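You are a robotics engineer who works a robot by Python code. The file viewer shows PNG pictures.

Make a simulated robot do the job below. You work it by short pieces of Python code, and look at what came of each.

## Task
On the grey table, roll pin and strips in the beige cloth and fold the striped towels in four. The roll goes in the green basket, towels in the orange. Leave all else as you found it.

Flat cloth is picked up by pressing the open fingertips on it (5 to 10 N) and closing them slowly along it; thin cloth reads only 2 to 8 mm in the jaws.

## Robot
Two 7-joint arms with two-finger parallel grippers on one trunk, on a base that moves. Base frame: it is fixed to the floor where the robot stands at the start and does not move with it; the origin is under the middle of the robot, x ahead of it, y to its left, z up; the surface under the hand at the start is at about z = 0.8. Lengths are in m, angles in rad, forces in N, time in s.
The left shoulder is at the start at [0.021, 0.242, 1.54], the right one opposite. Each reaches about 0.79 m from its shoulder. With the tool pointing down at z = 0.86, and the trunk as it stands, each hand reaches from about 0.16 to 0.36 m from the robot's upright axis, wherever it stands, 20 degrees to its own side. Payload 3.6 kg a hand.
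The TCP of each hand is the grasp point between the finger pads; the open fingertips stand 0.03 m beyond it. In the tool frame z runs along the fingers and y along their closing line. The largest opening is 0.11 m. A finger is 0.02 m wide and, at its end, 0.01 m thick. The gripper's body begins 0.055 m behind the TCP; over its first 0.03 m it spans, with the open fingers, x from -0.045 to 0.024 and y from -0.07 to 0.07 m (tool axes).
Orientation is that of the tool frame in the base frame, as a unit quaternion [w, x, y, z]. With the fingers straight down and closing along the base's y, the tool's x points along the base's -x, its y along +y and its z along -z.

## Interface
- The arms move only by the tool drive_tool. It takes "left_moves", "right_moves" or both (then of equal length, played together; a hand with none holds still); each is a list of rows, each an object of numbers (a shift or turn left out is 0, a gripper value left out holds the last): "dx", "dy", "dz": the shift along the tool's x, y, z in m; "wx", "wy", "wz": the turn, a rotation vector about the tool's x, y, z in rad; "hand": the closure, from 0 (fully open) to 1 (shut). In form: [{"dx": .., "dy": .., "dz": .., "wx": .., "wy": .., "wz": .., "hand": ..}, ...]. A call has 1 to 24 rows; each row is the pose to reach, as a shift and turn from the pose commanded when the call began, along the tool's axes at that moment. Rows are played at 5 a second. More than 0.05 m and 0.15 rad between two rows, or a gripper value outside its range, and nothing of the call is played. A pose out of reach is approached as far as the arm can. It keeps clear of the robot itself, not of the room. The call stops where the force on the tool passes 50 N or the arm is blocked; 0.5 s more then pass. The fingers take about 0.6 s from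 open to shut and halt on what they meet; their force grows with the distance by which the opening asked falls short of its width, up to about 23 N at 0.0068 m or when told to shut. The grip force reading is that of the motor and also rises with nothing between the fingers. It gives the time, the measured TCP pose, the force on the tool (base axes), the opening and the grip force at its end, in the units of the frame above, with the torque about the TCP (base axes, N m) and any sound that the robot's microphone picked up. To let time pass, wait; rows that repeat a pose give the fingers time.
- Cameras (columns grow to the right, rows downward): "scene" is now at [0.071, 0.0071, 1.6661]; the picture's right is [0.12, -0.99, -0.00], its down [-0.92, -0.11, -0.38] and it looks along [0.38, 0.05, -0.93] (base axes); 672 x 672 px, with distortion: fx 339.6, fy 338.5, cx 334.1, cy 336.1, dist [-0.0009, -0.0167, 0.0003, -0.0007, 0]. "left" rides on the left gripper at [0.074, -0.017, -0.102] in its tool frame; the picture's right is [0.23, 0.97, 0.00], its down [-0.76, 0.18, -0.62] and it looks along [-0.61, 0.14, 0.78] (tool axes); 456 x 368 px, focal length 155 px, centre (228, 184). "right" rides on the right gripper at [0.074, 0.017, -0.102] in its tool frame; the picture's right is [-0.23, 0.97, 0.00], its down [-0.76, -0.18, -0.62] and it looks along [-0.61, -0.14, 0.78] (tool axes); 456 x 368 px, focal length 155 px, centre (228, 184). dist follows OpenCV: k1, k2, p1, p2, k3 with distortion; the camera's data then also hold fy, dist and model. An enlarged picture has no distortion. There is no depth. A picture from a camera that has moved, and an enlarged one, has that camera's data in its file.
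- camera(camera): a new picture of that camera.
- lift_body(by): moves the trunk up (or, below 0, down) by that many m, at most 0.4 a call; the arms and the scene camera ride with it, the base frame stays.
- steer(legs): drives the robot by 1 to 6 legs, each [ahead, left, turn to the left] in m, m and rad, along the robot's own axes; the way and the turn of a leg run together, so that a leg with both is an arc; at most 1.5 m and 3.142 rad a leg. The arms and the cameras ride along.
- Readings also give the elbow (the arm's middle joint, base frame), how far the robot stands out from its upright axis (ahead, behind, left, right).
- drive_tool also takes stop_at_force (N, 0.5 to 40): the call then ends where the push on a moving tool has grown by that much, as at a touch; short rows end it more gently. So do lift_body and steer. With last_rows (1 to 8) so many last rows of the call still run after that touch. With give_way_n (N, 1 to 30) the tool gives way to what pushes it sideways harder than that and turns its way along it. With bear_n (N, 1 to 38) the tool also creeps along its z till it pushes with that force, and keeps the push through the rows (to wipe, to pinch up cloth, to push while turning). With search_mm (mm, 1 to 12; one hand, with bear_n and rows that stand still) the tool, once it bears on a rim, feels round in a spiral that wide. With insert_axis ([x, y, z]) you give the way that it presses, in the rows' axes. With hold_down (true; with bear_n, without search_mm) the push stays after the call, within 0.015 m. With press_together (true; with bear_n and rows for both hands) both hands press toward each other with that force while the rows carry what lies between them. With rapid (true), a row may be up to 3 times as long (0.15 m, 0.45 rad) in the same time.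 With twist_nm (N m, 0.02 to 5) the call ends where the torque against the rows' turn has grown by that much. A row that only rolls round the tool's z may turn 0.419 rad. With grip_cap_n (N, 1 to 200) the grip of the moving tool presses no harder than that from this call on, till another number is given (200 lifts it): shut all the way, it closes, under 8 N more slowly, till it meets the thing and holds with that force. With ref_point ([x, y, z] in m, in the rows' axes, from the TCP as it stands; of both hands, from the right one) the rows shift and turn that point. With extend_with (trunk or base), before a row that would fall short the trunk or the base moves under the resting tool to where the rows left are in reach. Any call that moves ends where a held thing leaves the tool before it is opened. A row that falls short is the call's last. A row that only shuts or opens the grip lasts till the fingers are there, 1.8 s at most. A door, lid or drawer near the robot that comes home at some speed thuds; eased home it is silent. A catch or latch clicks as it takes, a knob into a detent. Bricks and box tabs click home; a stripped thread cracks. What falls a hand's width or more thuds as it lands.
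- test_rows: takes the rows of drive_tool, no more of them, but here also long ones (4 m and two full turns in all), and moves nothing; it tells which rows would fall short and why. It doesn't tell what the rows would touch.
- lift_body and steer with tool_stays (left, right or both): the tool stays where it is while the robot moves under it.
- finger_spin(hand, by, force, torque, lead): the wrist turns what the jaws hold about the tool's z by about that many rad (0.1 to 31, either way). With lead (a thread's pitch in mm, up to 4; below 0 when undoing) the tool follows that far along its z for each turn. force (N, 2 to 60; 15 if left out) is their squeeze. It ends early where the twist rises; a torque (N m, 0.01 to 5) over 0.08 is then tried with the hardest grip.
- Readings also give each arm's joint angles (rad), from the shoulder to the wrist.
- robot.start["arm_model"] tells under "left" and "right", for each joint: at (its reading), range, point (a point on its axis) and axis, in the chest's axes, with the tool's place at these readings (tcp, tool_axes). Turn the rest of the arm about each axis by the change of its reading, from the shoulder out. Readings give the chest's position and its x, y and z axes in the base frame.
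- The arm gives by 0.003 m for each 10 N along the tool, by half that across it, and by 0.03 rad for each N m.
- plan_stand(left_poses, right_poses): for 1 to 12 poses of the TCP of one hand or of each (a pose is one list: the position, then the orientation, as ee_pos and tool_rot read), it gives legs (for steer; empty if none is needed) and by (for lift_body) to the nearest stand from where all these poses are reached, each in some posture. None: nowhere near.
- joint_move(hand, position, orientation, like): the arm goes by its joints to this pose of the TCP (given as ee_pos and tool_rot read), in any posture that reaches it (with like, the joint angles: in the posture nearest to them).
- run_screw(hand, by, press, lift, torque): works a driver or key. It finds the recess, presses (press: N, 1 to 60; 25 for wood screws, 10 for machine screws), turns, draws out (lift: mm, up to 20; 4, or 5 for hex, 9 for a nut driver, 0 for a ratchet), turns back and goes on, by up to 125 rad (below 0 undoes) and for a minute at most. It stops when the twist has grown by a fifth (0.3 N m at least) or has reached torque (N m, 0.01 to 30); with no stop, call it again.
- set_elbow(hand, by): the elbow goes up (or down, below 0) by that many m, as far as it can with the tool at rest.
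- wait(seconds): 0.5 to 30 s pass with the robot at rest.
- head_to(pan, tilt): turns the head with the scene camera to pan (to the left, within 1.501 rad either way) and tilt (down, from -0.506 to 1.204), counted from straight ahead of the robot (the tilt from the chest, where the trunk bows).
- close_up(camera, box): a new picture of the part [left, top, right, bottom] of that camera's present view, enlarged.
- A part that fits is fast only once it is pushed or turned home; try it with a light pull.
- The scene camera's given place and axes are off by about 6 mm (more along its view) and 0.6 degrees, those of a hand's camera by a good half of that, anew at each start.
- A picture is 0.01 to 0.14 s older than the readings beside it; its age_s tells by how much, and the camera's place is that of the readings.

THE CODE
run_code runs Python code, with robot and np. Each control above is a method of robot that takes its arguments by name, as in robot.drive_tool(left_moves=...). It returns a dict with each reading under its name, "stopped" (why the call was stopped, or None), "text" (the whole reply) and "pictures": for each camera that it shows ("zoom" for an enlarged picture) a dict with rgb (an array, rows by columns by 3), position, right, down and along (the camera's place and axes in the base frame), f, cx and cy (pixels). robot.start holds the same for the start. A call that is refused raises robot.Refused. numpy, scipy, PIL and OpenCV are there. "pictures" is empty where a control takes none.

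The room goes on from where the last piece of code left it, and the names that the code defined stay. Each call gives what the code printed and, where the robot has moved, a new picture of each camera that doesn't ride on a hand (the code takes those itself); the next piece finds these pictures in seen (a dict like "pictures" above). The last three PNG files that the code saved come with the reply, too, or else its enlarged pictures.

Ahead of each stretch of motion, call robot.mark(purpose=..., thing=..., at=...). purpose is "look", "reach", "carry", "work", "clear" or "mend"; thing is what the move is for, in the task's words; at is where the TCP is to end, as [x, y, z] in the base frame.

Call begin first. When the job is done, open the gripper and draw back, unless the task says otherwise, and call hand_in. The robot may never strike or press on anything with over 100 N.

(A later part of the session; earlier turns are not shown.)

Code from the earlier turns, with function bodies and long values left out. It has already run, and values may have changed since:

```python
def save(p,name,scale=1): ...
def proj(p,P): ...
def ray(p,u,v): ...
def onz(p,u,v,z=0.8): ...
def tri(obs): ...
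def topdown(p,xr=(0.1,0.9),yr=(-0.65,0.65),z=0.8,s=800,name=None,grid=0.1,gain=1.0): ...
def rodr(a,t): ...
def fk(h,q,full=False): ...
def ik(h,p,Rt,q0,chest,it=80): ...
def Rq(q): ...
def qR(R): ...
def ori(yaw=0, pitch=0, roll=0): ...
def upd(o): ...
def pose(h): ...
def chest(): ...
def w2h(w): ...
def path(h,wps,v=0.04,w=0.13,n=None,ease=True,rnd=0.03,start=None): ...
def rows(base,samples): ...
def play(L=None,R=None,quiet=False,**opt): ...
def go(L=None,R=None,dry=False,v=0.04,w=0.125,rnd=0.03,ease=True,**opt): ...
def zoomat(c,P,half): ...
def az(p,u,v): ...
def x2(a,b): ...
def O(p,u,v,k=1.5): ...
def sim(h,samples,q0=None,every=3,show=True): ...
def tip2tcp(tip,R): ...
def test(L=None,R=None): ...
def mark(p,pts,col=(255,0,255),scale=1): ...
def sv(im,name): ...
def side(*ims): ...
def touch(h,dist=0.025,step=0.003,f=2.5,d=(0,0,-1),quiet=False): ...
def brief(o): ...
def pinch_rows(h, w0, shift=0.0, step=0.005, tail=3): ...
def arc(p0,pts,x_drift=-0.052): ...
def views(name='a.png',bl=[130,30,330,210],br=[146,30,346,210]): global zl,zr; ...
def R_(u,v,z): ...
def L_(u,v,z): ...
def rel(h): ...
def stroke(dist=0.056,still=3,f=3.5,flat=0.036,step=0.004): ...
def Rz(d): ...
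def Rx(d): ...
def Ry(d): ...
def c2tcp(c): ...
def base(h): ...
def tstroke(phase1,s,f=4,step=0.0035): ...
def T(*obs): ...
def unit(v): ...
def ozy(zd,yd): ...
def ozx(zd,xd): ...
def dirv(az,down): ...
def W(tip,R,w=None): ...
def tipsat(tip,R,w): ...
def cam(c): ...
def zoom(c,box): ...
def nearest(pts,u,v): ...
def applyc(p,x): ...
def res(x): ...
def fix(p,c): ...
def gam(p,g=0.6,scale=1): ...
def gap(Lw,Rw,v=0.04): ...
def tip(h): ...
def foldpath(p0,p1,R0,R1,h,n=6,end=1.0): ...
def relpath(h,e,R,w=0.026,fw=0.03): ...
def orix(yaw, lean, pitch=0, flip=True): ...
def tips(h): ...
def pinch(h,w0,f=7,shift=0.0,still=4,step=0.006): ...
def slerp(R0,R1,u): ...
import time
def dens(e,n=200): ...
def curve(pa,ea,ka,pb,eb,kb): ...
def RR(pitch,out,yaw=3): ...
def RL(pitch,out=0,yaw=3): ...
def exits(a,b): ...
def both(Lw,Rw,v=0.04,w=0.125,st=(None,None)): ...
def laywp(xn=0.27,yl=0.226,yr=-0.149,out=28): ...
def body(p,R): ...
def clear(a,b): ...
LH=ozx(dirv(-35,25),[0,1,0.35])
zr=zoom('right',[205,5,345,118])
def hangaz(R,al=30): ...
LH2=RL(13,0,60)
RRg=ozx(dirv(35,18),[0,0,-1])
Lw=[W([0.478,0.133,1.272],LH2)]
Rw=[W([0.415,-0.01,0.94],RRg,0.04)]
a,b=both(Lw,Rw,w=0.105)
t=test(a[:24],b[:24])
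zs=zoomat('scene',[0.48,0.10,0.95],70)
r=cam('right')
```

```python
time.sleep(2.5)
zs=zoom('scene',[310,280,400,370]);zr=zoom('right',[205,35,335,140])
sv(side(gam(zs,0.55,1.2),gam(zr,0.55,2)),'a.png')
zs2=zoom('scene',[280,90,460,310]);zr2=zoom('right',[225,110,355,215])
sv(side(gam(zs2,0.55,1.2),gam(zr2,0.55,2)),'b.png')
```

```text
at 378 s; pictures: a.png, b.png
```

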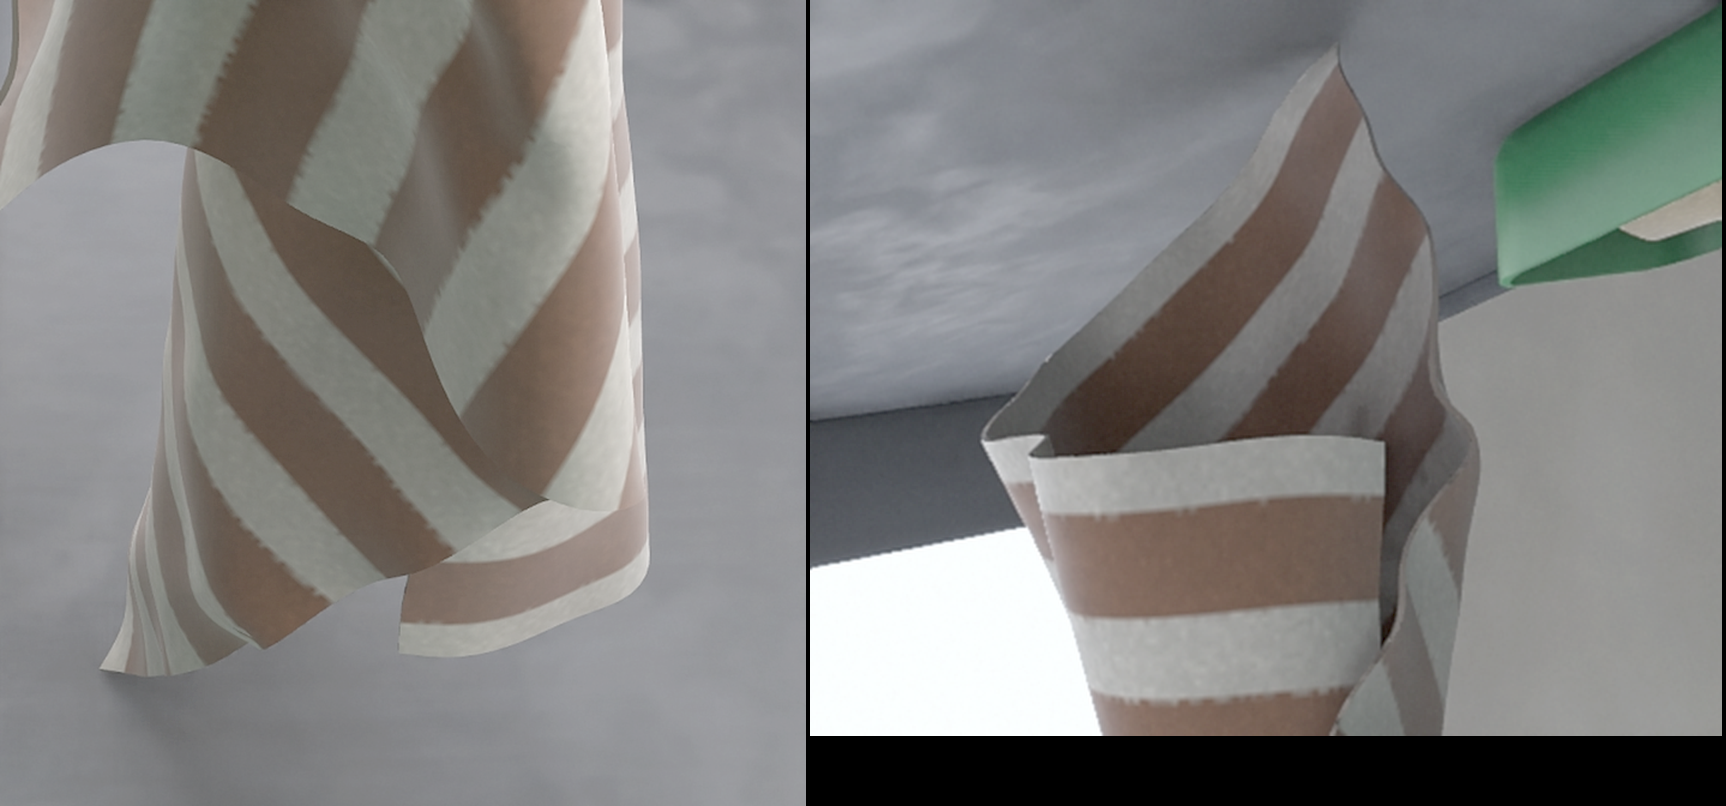

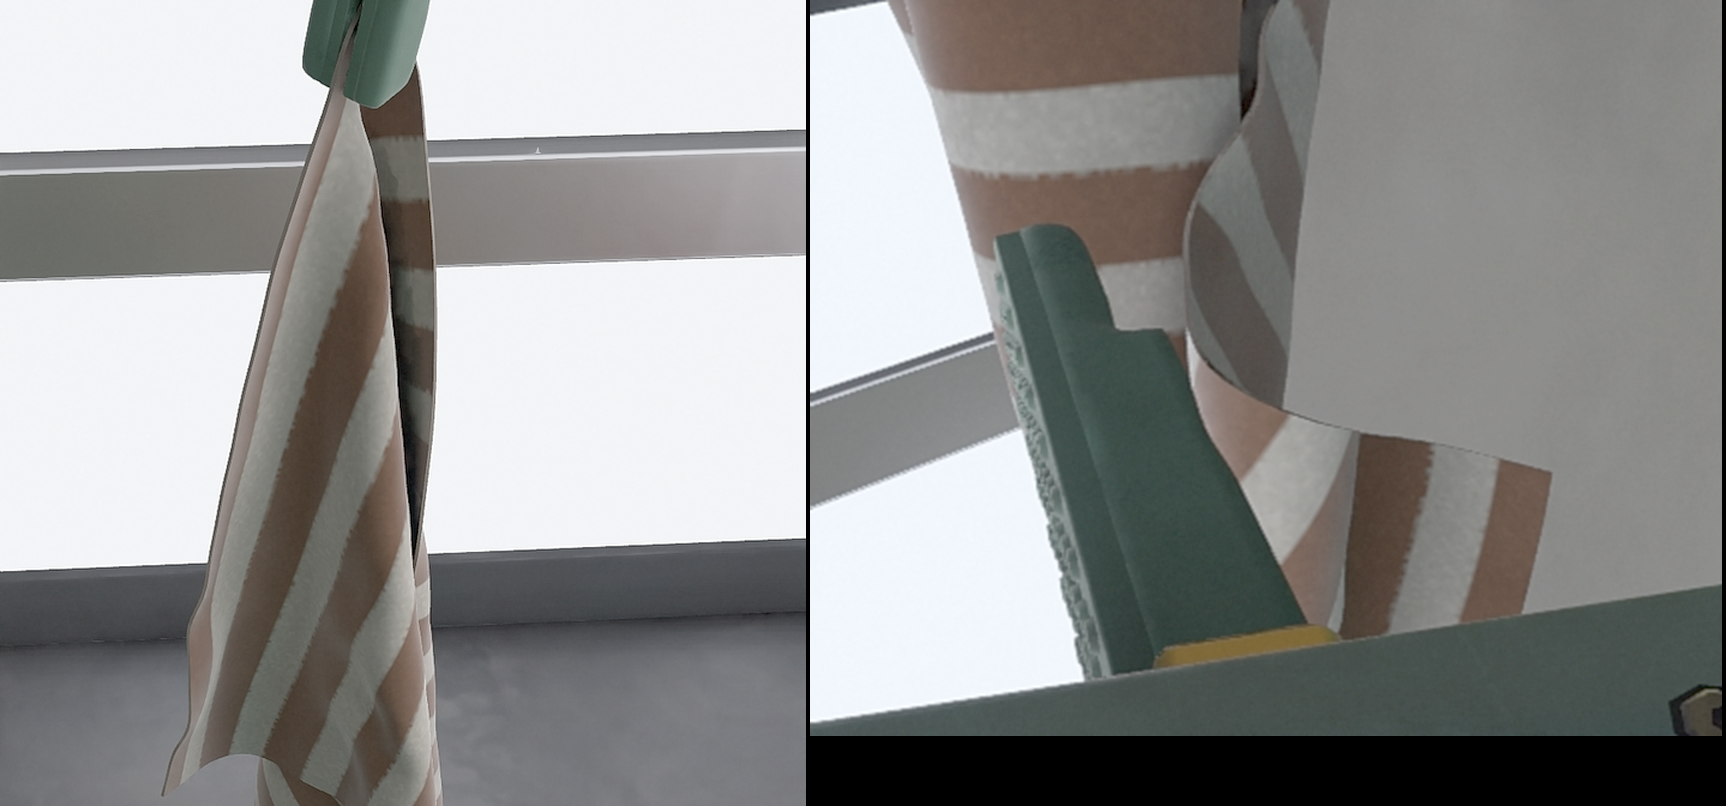

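```python
N=T((zs,399,653,1.2),(zr,1386-810,442,2))
n1=T((zs,401,620,1.2),(zr,1384-810,495,2))
D=T((zs,100,668,1.2),(zr,1338-810,43,2))
C=curve(zs,np.array([(440,657),(480,653),(520,640),(560,623),(600,607),(632,594),(648,570)],float),1.2,zr,np.array([(576,442),(530,435),(470,437),(400,443),(330,451),(270,456),(225,456),(222,445)],float),2)
print('other long edge')
C2=curve(zs,np.array([(170,675),(210,663),(250,643),(265,649),(330,605),(400,576),(450,558),(500,525),(550,499),(600,510)],float),1.2,zr,np.array([(528,43),(555,115),(572,175),(612,228),(628,290),(630,380),(640,405),(665,430),(660,460),(625,500),(592,560),(585,620),(570,655),(530,710)],float),2)
Sc=T((zs2,163,796,1.2),(zr2,1551-810,472,2))
```

```text
[0.4454 0.1155 0.8933] [0.0007 0.0007]
[0.4471 0.1156 0.9026] [0.0008 0.0008]
[0.501  0.1794 0.7999] [0.0005 0.0005]
[0.447 0.107 0.89 ] 0.0 24
[0.449 0.098 0.889] 0.0 45
[0.453 0.09  0.888] 0.0 72
[0.458 0.081 0.886] 0.0 101
[0.463 0.072 0.885] 0.0 130
[0.467 0.065 0.884] 0.0001 153
[0.475 0.061 0.882] 0.0 176
other long edge
[0.471 0.162 0.845] 0.0 50
[0.459 0.153 0.868] 0.0 79
[0.447 0.145 0.895] 0.0 116
[0.445 0.142 0.896] 0.0 117
[0.448 0.13  0.908] 0.0 141
[0.446 0.116 0.922] 0.0001 164
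[0.443 0.108 0.931] 0.0001 179
[0.446 0.098 0.939] 0.0001 196
[0.446 0.092 0.942] 0.0038 199
[0.441 0.084 0.942] 0.0059 199
[0.431  0.1961 1.0365] [0. 0.]
at 378 s; pictures: none, as the robot has not moved
```

```python
Lw=[W([0.478,0.133,1.303],LH2)]
a=path('left',Lw,0.012);t=test(a,None)
robot.mark(purpose='mend',thing='brown striped towel',at=Lw[-1][0].tolist())
if 'every row' in t: play(a,None)
time.sleep(2.5)
zs=zoom('scene',[300,250,420,370]);zr=zoom('right',[195,55,345,176])
sv(side(gam(zs,0.55,1.2),gam(zr,0.55,2)),'a.png')
```

```text
TEST: every row is in reach
t=379.3 stop=None
 l p=[0.4746, 0.1271, 1.3323] F=[-0.4, -0.2, -0.1] w=0.0022 gf=6.8 q=[2.2, -0.27, -1.55, 0.69, 2.86, -2.6, 1.44] el=[0.28, 0.3, 1.42]
 r p=[0.3916, -0.027, 0.9489] F=[-2.0, -2.2, 0.7] w=0.0410 gf=0.0 q=[0.73, 1.21, -1.59, 2.21, -0.75, -0.74, 2.1] el=[0.15, -0.36, 1.16]
 !! stops so far: 1
at 381 s; pictures: scene, a.png
```

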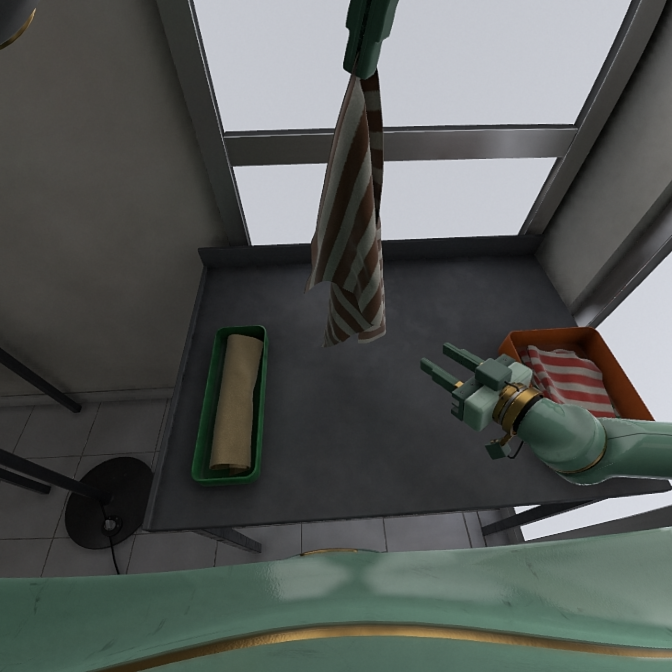

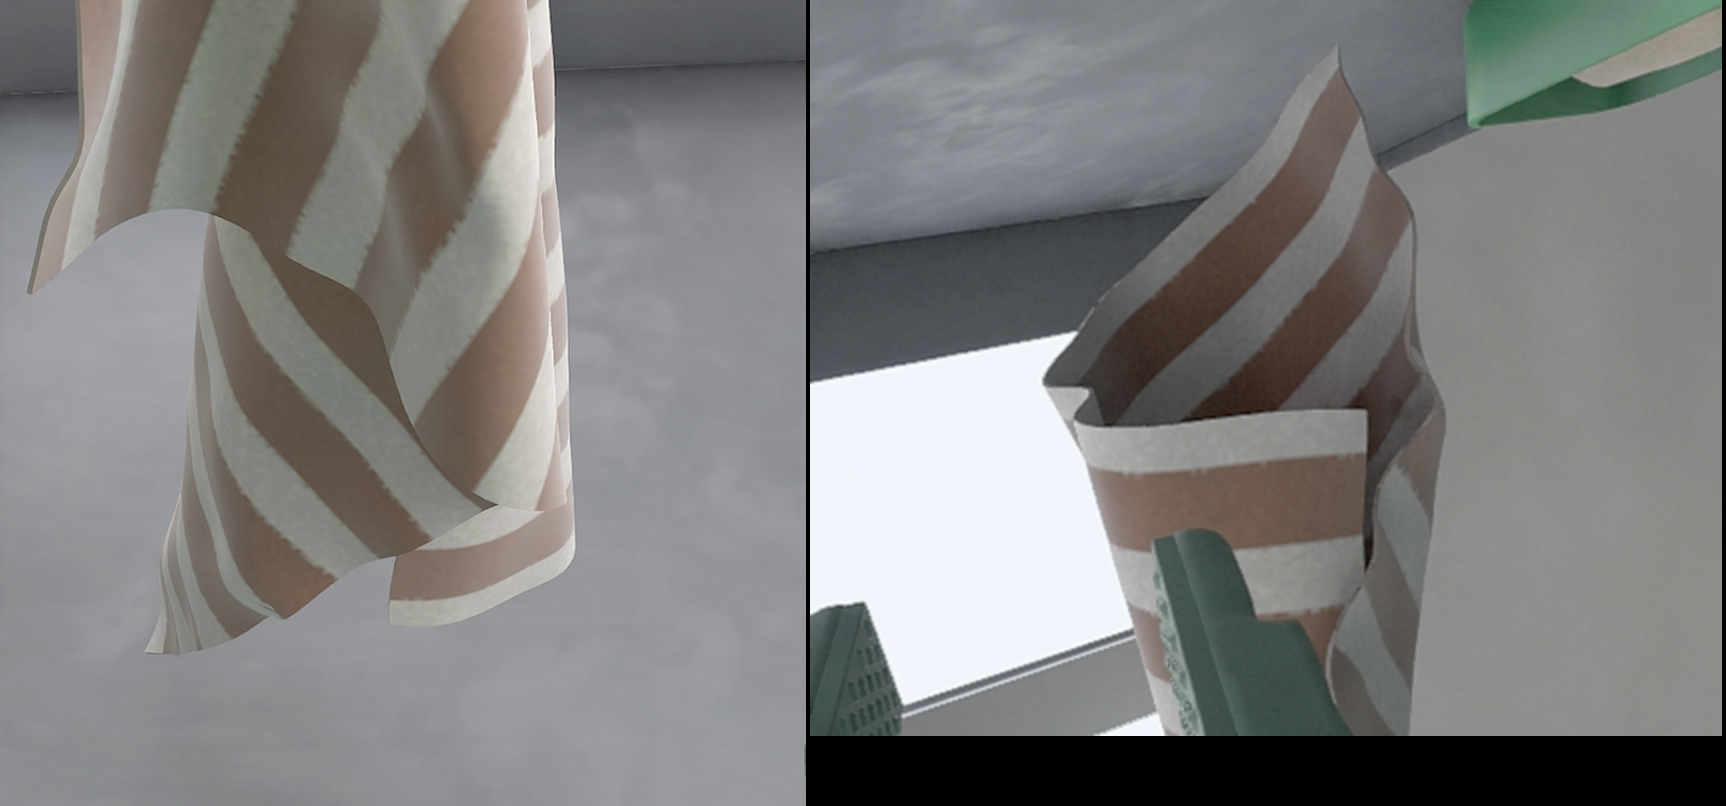

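```python
def ok(a=None,b=None):
    import io,contextlib
    with contextlib.redirect_stdout(io.StringIO()):
        n=max(len(a or []),len(b or []));idx=np.unique(np.round(np.linspace(0,n-1,min(n,24))).astype(int))
        t=test([a[i] for i in idx] if a else None,[b[i] for i in idx] if b else None)
    return t
for th in (65,80,95):
  for P in ([0.52,0.16,1.28],[0.54,0.22,1.28]):
    a=path('left',[W(P,Rz(th)@LH)]);q,_=sim('left',a,show=False);print(th,P,len(a),np.round(q,2),ok(a)[:110])
for az in (0,-15,-30):
  for P in ([0.51,0.115,0.895],[0.53,0.175,0.895]):
    R=ozx(dirv(az,20),[0,0,-1]);b=path('right',[W(np.array(P)-0.08*R[:,2],R),W(P,R)]);q,_=sim('right',b,show=False);print(az,P,len(b),np.round(q,2),ok(None,b)[:110])
```

```text
65 [0.52, 0.16, 1.28] 10 [ 2.02 -0.12 -1.59  1.5   1.99 -2.67  1.29] every row is in reach
65 [0.54, 0.22, 1.28] 10 [ 1.93  0.06 -1.52  1.63  1.89 -2.7   1.22] every row is in reach
80 [0.52, 0.16, 1.28] 9 [ 2.12 -0.29 -1.76  1.19  2.25 -2.71  1.44] every row is in reach
80 [0.54, 0.22, 1.28] 9 [ 2.08 -0.1  -1.73  1.36  2.17 -2.72  1.43] every row is in reach
95 [0.52, 0.16, 1.28] 9 [ 2.15 -0.37 -1.87  1.    2.53 -2.84  1.63] left hand would fall short: row 6, 7, 8, 9 (row 6: joint 2, 6 at its end (1 is at the shoulder); short by 0.00
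95 [0.54, 0.22, 1.28] 9 [ 2.13 -0.29 -1.9   1.    2.43 -2.78  1.52] every row is in reach
0 [0.51, 0.115, 0.895] 8 [ 0.64  0.36 -1.36  1.72 -0.13 -1.6   2.03] every row is in reach
0 [0.53, 0.175, 0.895] 9 [ 0.69  0.16 -1.35  1.5  -0.14 -1.57  2.01] every row is in reach
-15 [0.51, 0.115, 0.895] 11 [ 0.56  0.16 -1.22  1.56 -0.14 -1.84  2.12] every row is in reach
-15 [0.53, 0.175, 0.895] 11 [ 0.63 -0.04 -1.23  1.3  -0.17 -1.79  2.13] every row is in reach
-30 [0.51, 0.115, 0.895] 13 [ 0.53 -0.05 -1.08  1.34 -0.19 -2.02  2.25] every row is in reach
-30 [0.53, 0.175, 0.895] 13 [ 0.64 -0.27 -1.08  0.99 -0.22 -1.94  2.3 ] every row is in reach
at 381 s; pictures: scene
```

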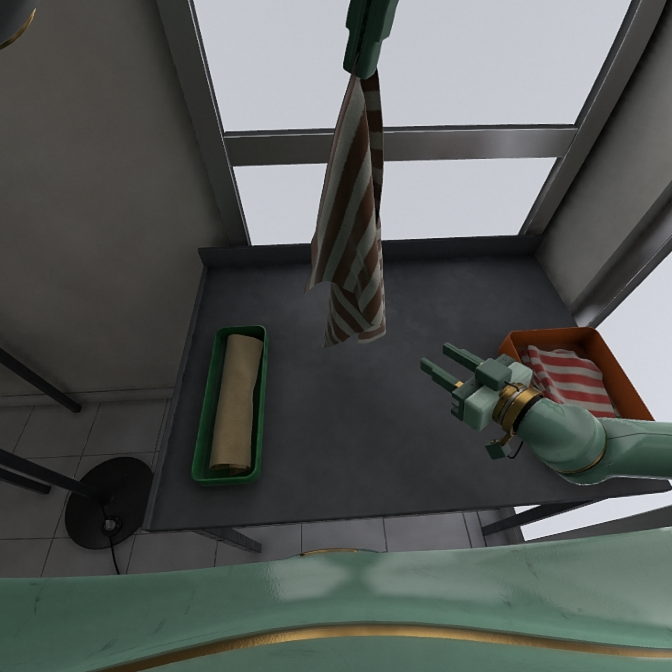

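```python
LH3=Rz(84)@LH
Lw=[W([0.535,0.19,1.295],LH3)]
a=path('left',Lw,w=0.1);t=ok(a);print(t)
robot.mark(purpose='mend',thing='brown striped towel',at=Lw[-1][0].tolist())
if 'every row' in t: play(a,None)
time.sleep(2.5)
zs=zoomat('scene',[0.53,0.18,0.98],70);zr=zoomat('right',[0.53,0.18,0.93],60)
sv(side(gam(zs,0.55,1.2),gam(zr,0.55,2)),'a.png')
```

```text
every row is in reach
t=383.1 stop=None
 l p=[0.517, 0.1696, 1.3075] F=[0.1, -0.3, -0.3] w=0.0022 gf=6.5 q=[2.23, -0.27, -1.9, 1.16, 2.23, -2.49, 1.26] el=[0.28, 0.3, 1.42]
 r p=[0.3916, -0.0269, 0.949] F=[-1.8, -2.3, 0.7] w=0.0410 gf=0.0 q=[0.73, 1.21, -1.59, 2.21, -0.75, -0.73, 2.11] el=[0.15, -0.36, 1.16]
 !! stops so far: 1
at 386 s; pictures: scene, a.png
```

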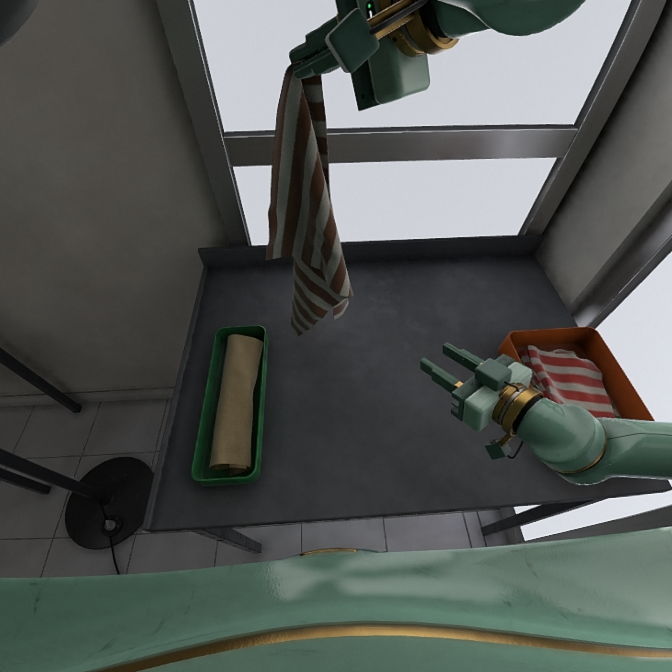

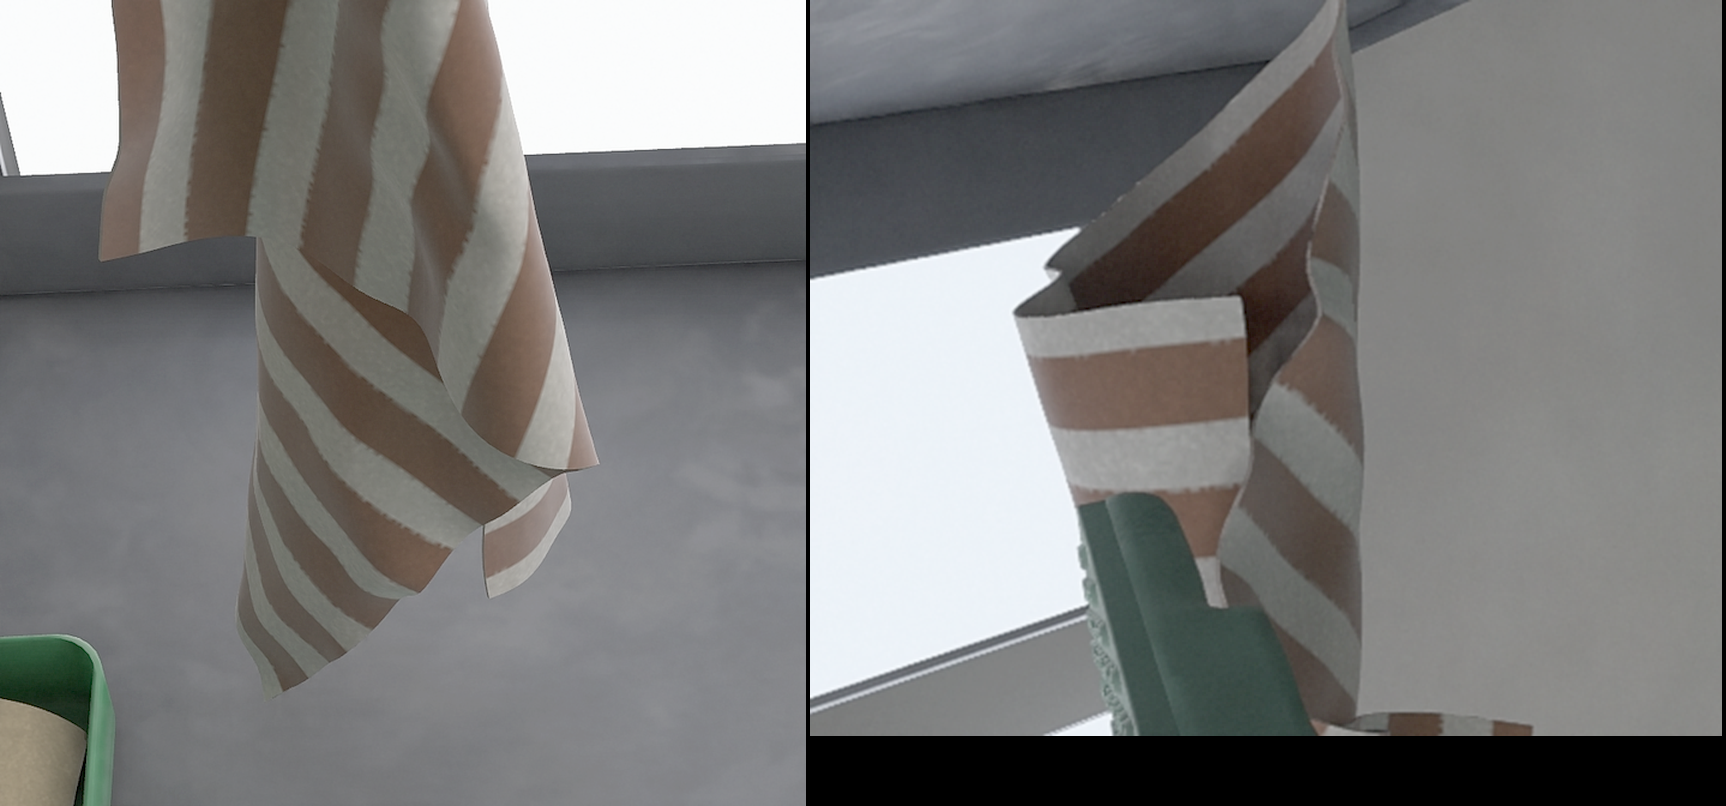

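```python
time.sleep(2.5)
zs=zoom('scene',[285,268,365,348]);zr=zoomat('right',[0.52,0.17,0.915],55)
sv(side(gam(zs,0.55,1.2),gam(zr,0.55,2)),'a.png')
```

```text
at 386 s; pictures: a.png
```

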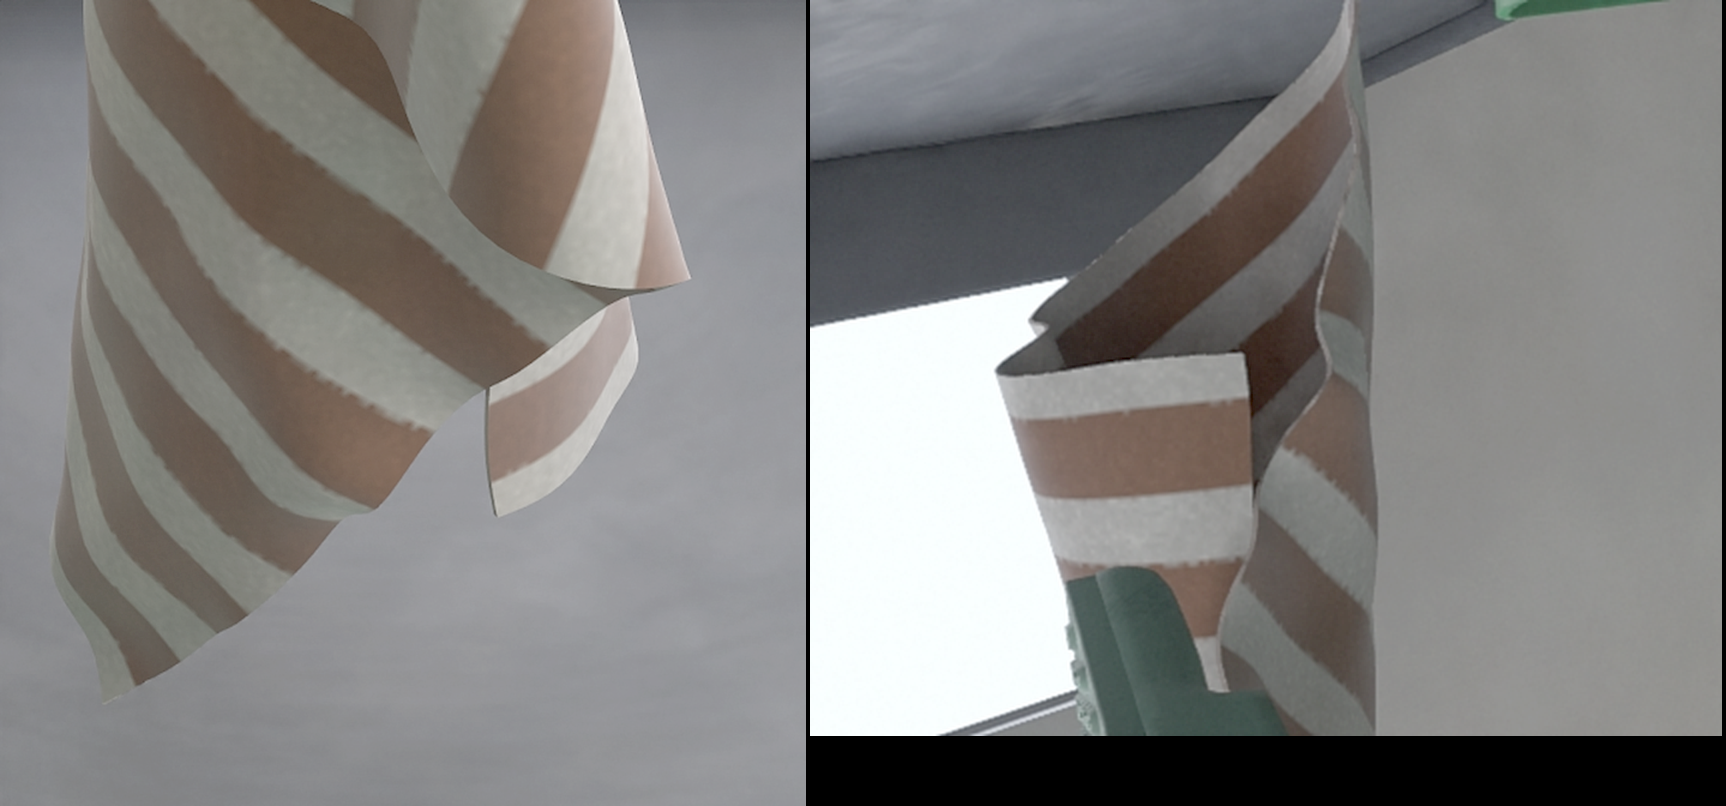

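```python
N=T((zs,497,516,1.2),(zr,1243-810,353,2))
n1=T((zs,492,483,1.2),(zr,1248-810,398,2))
n2=T((zs,488,398,1.2),(zr,1251-810,486,2))
C=curve(zs,np.array([(520,509),(550,493),(575,470),(595,438),(615,408),(632,378),(638,352)],float),1.2,zr,np.array([(433,353),(380,354),(330,358),(280,368),(230,375),(195,375),(188,371),(200,362),(235,340)],float),2)
print('front')
for (u,v),(a_,b_) in (((250,615),(1342,225)),((292,574),(1340,228)),((340,520),(1319,313)),((377,510),(1330,375)),((436,432),(1284,450)),((487,390),(1257,505)),((545,352),(1240,560)),((612,305),(1222,645))):
    T((zs,u,v,1.2),(zr,a_-810,b_,2))
C2=curve(zs,np.array([(105,703),(180,660),(250,615),(292,574),(340,520),(377,510),(436,432),(487,390),(545,352),(612,305)],float),1.2,zr,np.array([(540,0),(540,120),(540,180),(525,235),(508,310),(520,372),(500,410),(474,450),(447,505),(432,560),(412,640),(418,690)],float),2)
```

```text
[0.5095 0.152  0.9108] [0.0001 0.0001]
[0.51   0.1528 0.9203] [0.0002 0.0002]
[0.5136 0.1539 0.9398] [0. 0.]
[0.512 0.148 0.91 ] 0.0 16
[0.517 0.142 0.908] 0.0 39
[0.524 0.137 0.907] 0.0 63
[0.533 0.133 0.906] 0.0 88
[0.541 0.129 0.906] 0.0 112
[0.554 0.125 0.899] 0.0 181
[0.557 0.124 0.903] 0.0 151
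front
[0.5106 0.1964 0.8854] [0.0053 0.0053]
[0.5127 0.1911 0.8886] [0.0001 0.0001]
[0.5125 0.1813 0.9058] [0.0002 0.0002]
[0.5043 0.1737 0.9195] [0.0004 0.0004]
[0.5108 0.1631 0.9336] [0.0001 0.0001]
[0.5121 0.1539 0.9442] [0.0003 0.0003]
[0.5107 0.1442 0.9553] [0.0004 0.0004]
[0.5074 0.1326 0.972 ] [0.0002 0.0002]
[0.528 0.23  0.833] 0.0067 0
[0.526 0.216 0.842] 0.0 5
[0.515 0.2   0.872] 0.0001 41
[0.513 0.191 0.887] 0.0001 62
[0.513 0.181 0.905] 0.0001 87
[0.505 0.174 0.918] 0.0 103
[0.511 0.163 0.933] 0.0001 129
[0.512 0.154 0.944] 0.0001 146
[0.51  0.144 0.956] 0.0 164
[0.507 0.133 0.972] 0.0 186
at 386 s; pictures: none, as the robot has not moved
```

```python
RRg=ozx(dirv(-32,12),[0,0,-1]);lat=np.array([np.sin(np.radians(32)),np.cos(np.radians(32)),0])
PN=np.array([0.526,0.138,0.9165])+0.0015*lat
for P in [N,n1,n2]+list(C[:4]): print(np.round(RRg.T@(P-PN),4))
Rw=[W([0.44,0.10,0.945],ozx(dirv(-5,15),[0,0,-1]),0.03),W(PN-0.055*RRg[:,2],RRg,0.022)]
b=path('right',Rw);b2=path('right',[W(PN,RRg)],start=b[-1]);t=ok(None,b+b2);print(t);sim('right',b+b2)
print(np.round([body(p,R)[:,2].min() for p,R,_ in b+b2],3))
robot.mark(purpose='reach',thing='brown striped towel (second corner)',at=tip2tcp(PN,RRg).tolist())
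if 'every row' in t: play(None,b)
zr=zoomat('right',PN,50);zs=zoomat('scene',PN,40)
sv(side(mark(zs,[N]+tipsat(PN,RRg,0.022),scale=1.2),mark(zr,[N]+tipsat(PN,RRg,0.022),scale=2)),'a.png')
```

```text
[ 0.01    0.0016 -0.0197]
[ 0.0008  0.0026 -0.0217]
[-0.0189  0.0053 -0.0234]
[ 0.0102 -0.0006 -0.0149]
[ 0.0102 -0.0027 -0.0074]
[ 0.0097 -0.0032  0.0008]
[ 0.0084 -0.0021  0.01  ]
every row is in reach
r 0 [ 0.394 -0.013  0.949] el [ 0.16 -0.35  1.14] q [ 0.71  1.14 -1.59  2.23 -0.61 -0.89  2.05] err 0.0000
r 3 [0.404 0.052 0.951] el [ 0.19 -0.27  1.04] q [ 0.57  0.73 -1.45  2.18 -0.27 -1.56  2.  ] err 0.0001
r 6 [0.419 0.116 0.949] el [ 0.18 -0.13  0.98] q [ 0.45  0.27 -1.28  1.88 -0.25 -1.96  2.06] err 0.0000
r 9 [0.451 0.174 0.936] el [ 0.17 -0.    0.99] q [ 0.47 -0.16 -1.13  1.31 -0.36 -2.11  2.27] err 0.0000
r 12 [0.502 0.155 0.923] el [0.2  0.   1.01] q [ 0.58 -0.18 -1.08  1.11 -0.34 -2.01  2.31] err 0.0000
[0.892 0.891 0.891 0.89  0.89  0.889 0.885 0.879 0.873 0.868 0.865 0.859
 0.853]
t=389.0 stop=None
 l p=[0.5167, 0.1697, 1.3074] F=[-0.2, 0.1, -0.1] w=0.0022 gf=6.9 q=[2.23, -0.27, -1.9, 1.16, 2.24, -2.49, 1.26] el=[0.28, 0.3, 1.42]
 r p=[0.4564, 0.1839, 0.9336] F=[-0.9, -1.4, 1.5] w=0.0232 gf=0.1 q=[0.6, -0.2, -1.25, 1.18, -0.1, -2.29, 2.49] el=[0.2, 0.01, 1.01]
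 !! stops so far: 1
at 390 s; pictures: scene, a.png
```

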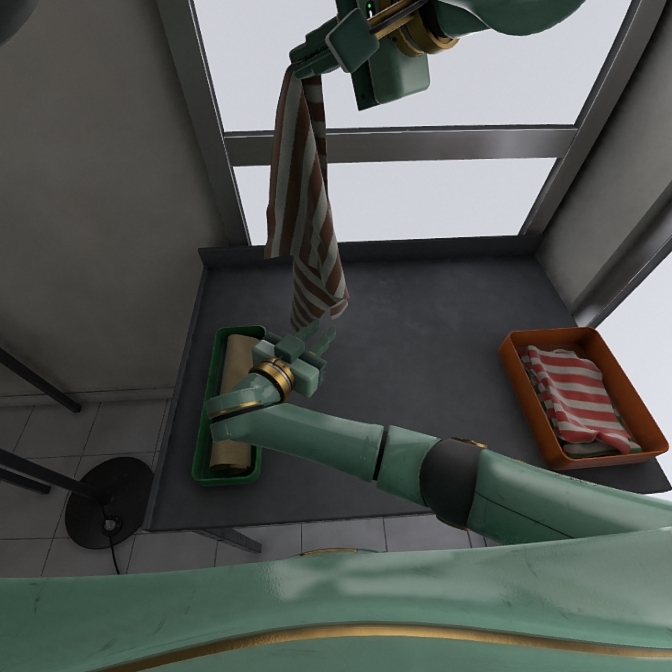

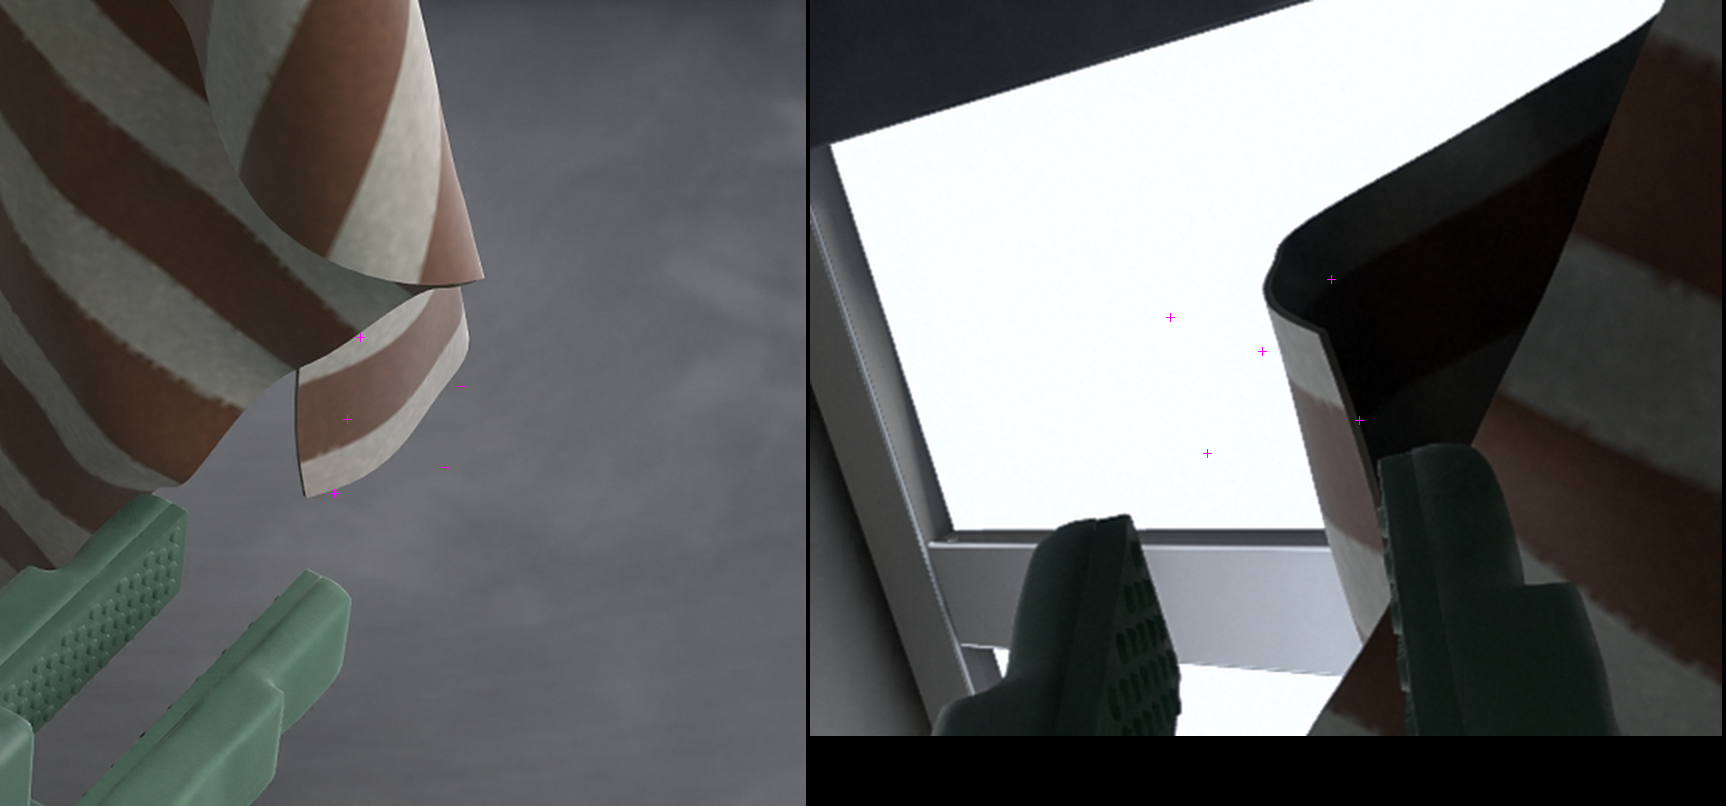

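```python
time.sleep(2.5)
zr=zoomat('right',PN,50);zs=zoomat('scene',PN,40)
sv(side(gam(zs,0.6,1.2),gam(zr,0.5,2)),'a.png')
```

```text
at 390 s; pictures: a.png
```

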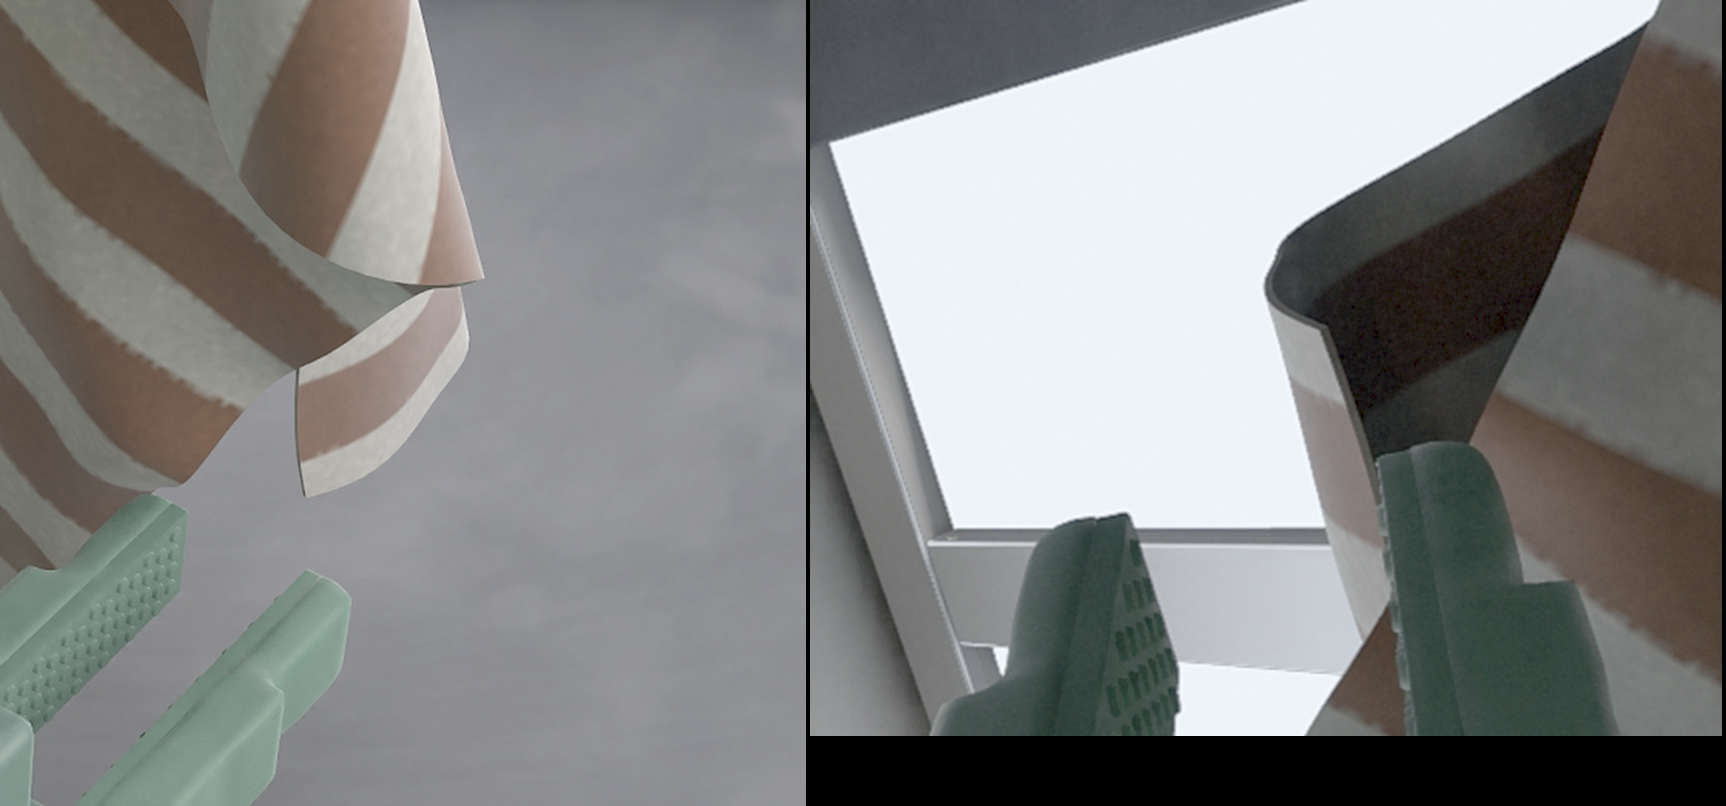

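```python
N2=T((zs,306,496,1.2),(zr,1326-810,328,2));n12=T((zs,300,463,1.2),(zr,1347-810,405,2))
print(RRg.T@(N2-PN),RRg.T@(n12-PN))
d=RRg.T@((N2+N)/2*0+N2-PN)
PN2=PN+RRg[:,1]*(d[1]-0.003)+RRg[:,2]*0.002+RRg[:,0]*(d[0]-0.011)
print(PN2)
Rw=[W(PN2-0.035*RRg[:,2],RRg,0.0232),W(PN2,RRg,0.0232)]
b=path('right',Rw,0.016);t=ok(None,b);print(t)
if 'every row' in t: play(None,b)
zr=zoomat('right',PN2,50);zs=zoomat('scene',PN,40)
sv(side(gam(zs,0.6,1.2),gam(zr,0.5,2)),'a.png')
```

```text
[0.5113 0.1587 0.9091] [0.0017 0.0017]
[0.5115 0.1596 0.9185] [0.0014 0.0014]
[ 0.0121  0.0082 -0.0213] [ 0.003   0.0092 -0.0237]
[0.531  0.1428 0.9151]
every row is in reach
t=390.9 stop=None
 l p=[0.5169, 0.1696, 1.3074] F=[0.0, -0.2, 0.2] w=0.0022 gf=6.1 q=[2.23, -0.27, -1.9, 1.16, 2.24, -2.49, 1.26] el=[0.28, 0.3, 1.42]
 r p=[0.5059, 0.1574, 0.9209] F=[-1.5, -1.5, 1.2] w=0.0232 gf=0.0 q=[0.69, -0.15, -1.24, 1.08, -0.09, -2.12, 2.46] el=[0.23, -0.0, 1.02]
 !! stops so far: 1
at 392 s; pictures: scene, a.png
```

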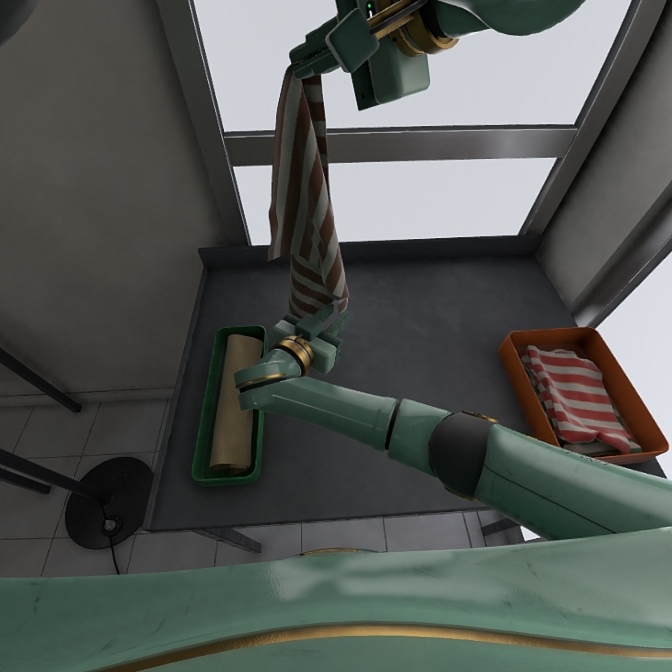

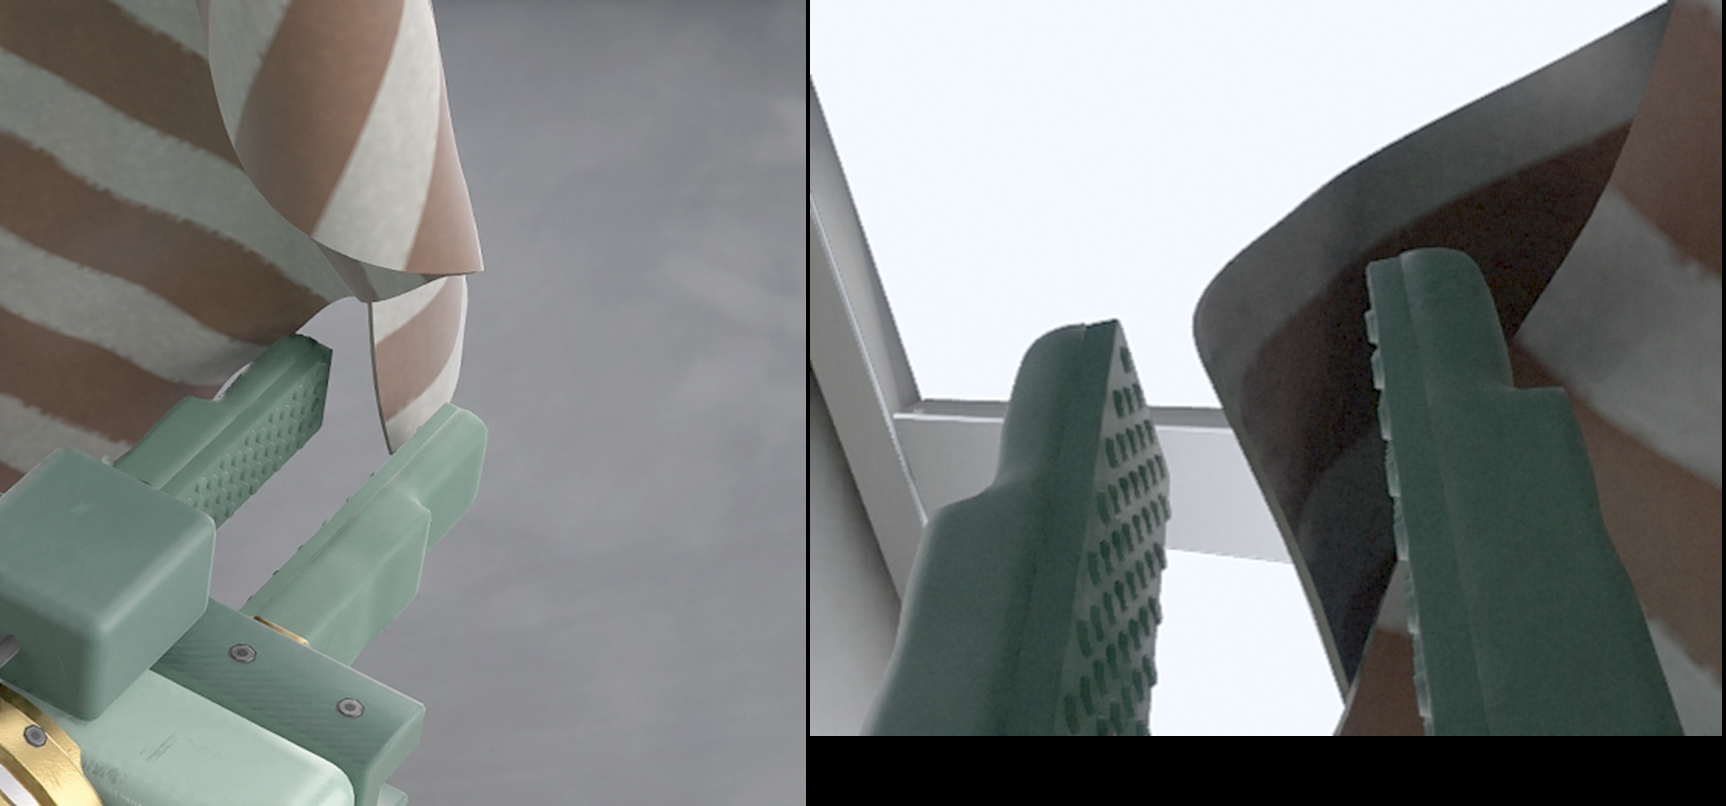

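```python
time.sleep(2.5)
zr=zoomat('right',PN2,50);zs=zoomat('scene',PN,40)
sv(side(gam(zs,0.6,1.2),gam(zr,0.4,2)),'a.png')
p,R=pose('right');t=tip('right')
for (u,v),(a_,b_) in (((381,424),(1240,435)),((373,346),(1295,545)),((391,458),(1212,378))):
    X=T((zs,u,v,1.2),(zr,a_-810,b_,2));print(np.round(R.T@(X-t),4))
```

```text
[0.5209 0.1442 0.9183] [0.0011 0.0011]
[-0.0015 -0.0033 -0.0101]
[0.526  0.1451 0.9335] [0. 0.]
[-0.0172  0.0002 -0.0095]
[0.5192 0.1428 0.9113] [0.0019 0.0019]
[ 0.0054 -0.0054 -0.0094]
at 393 s; pictures: a.png
```

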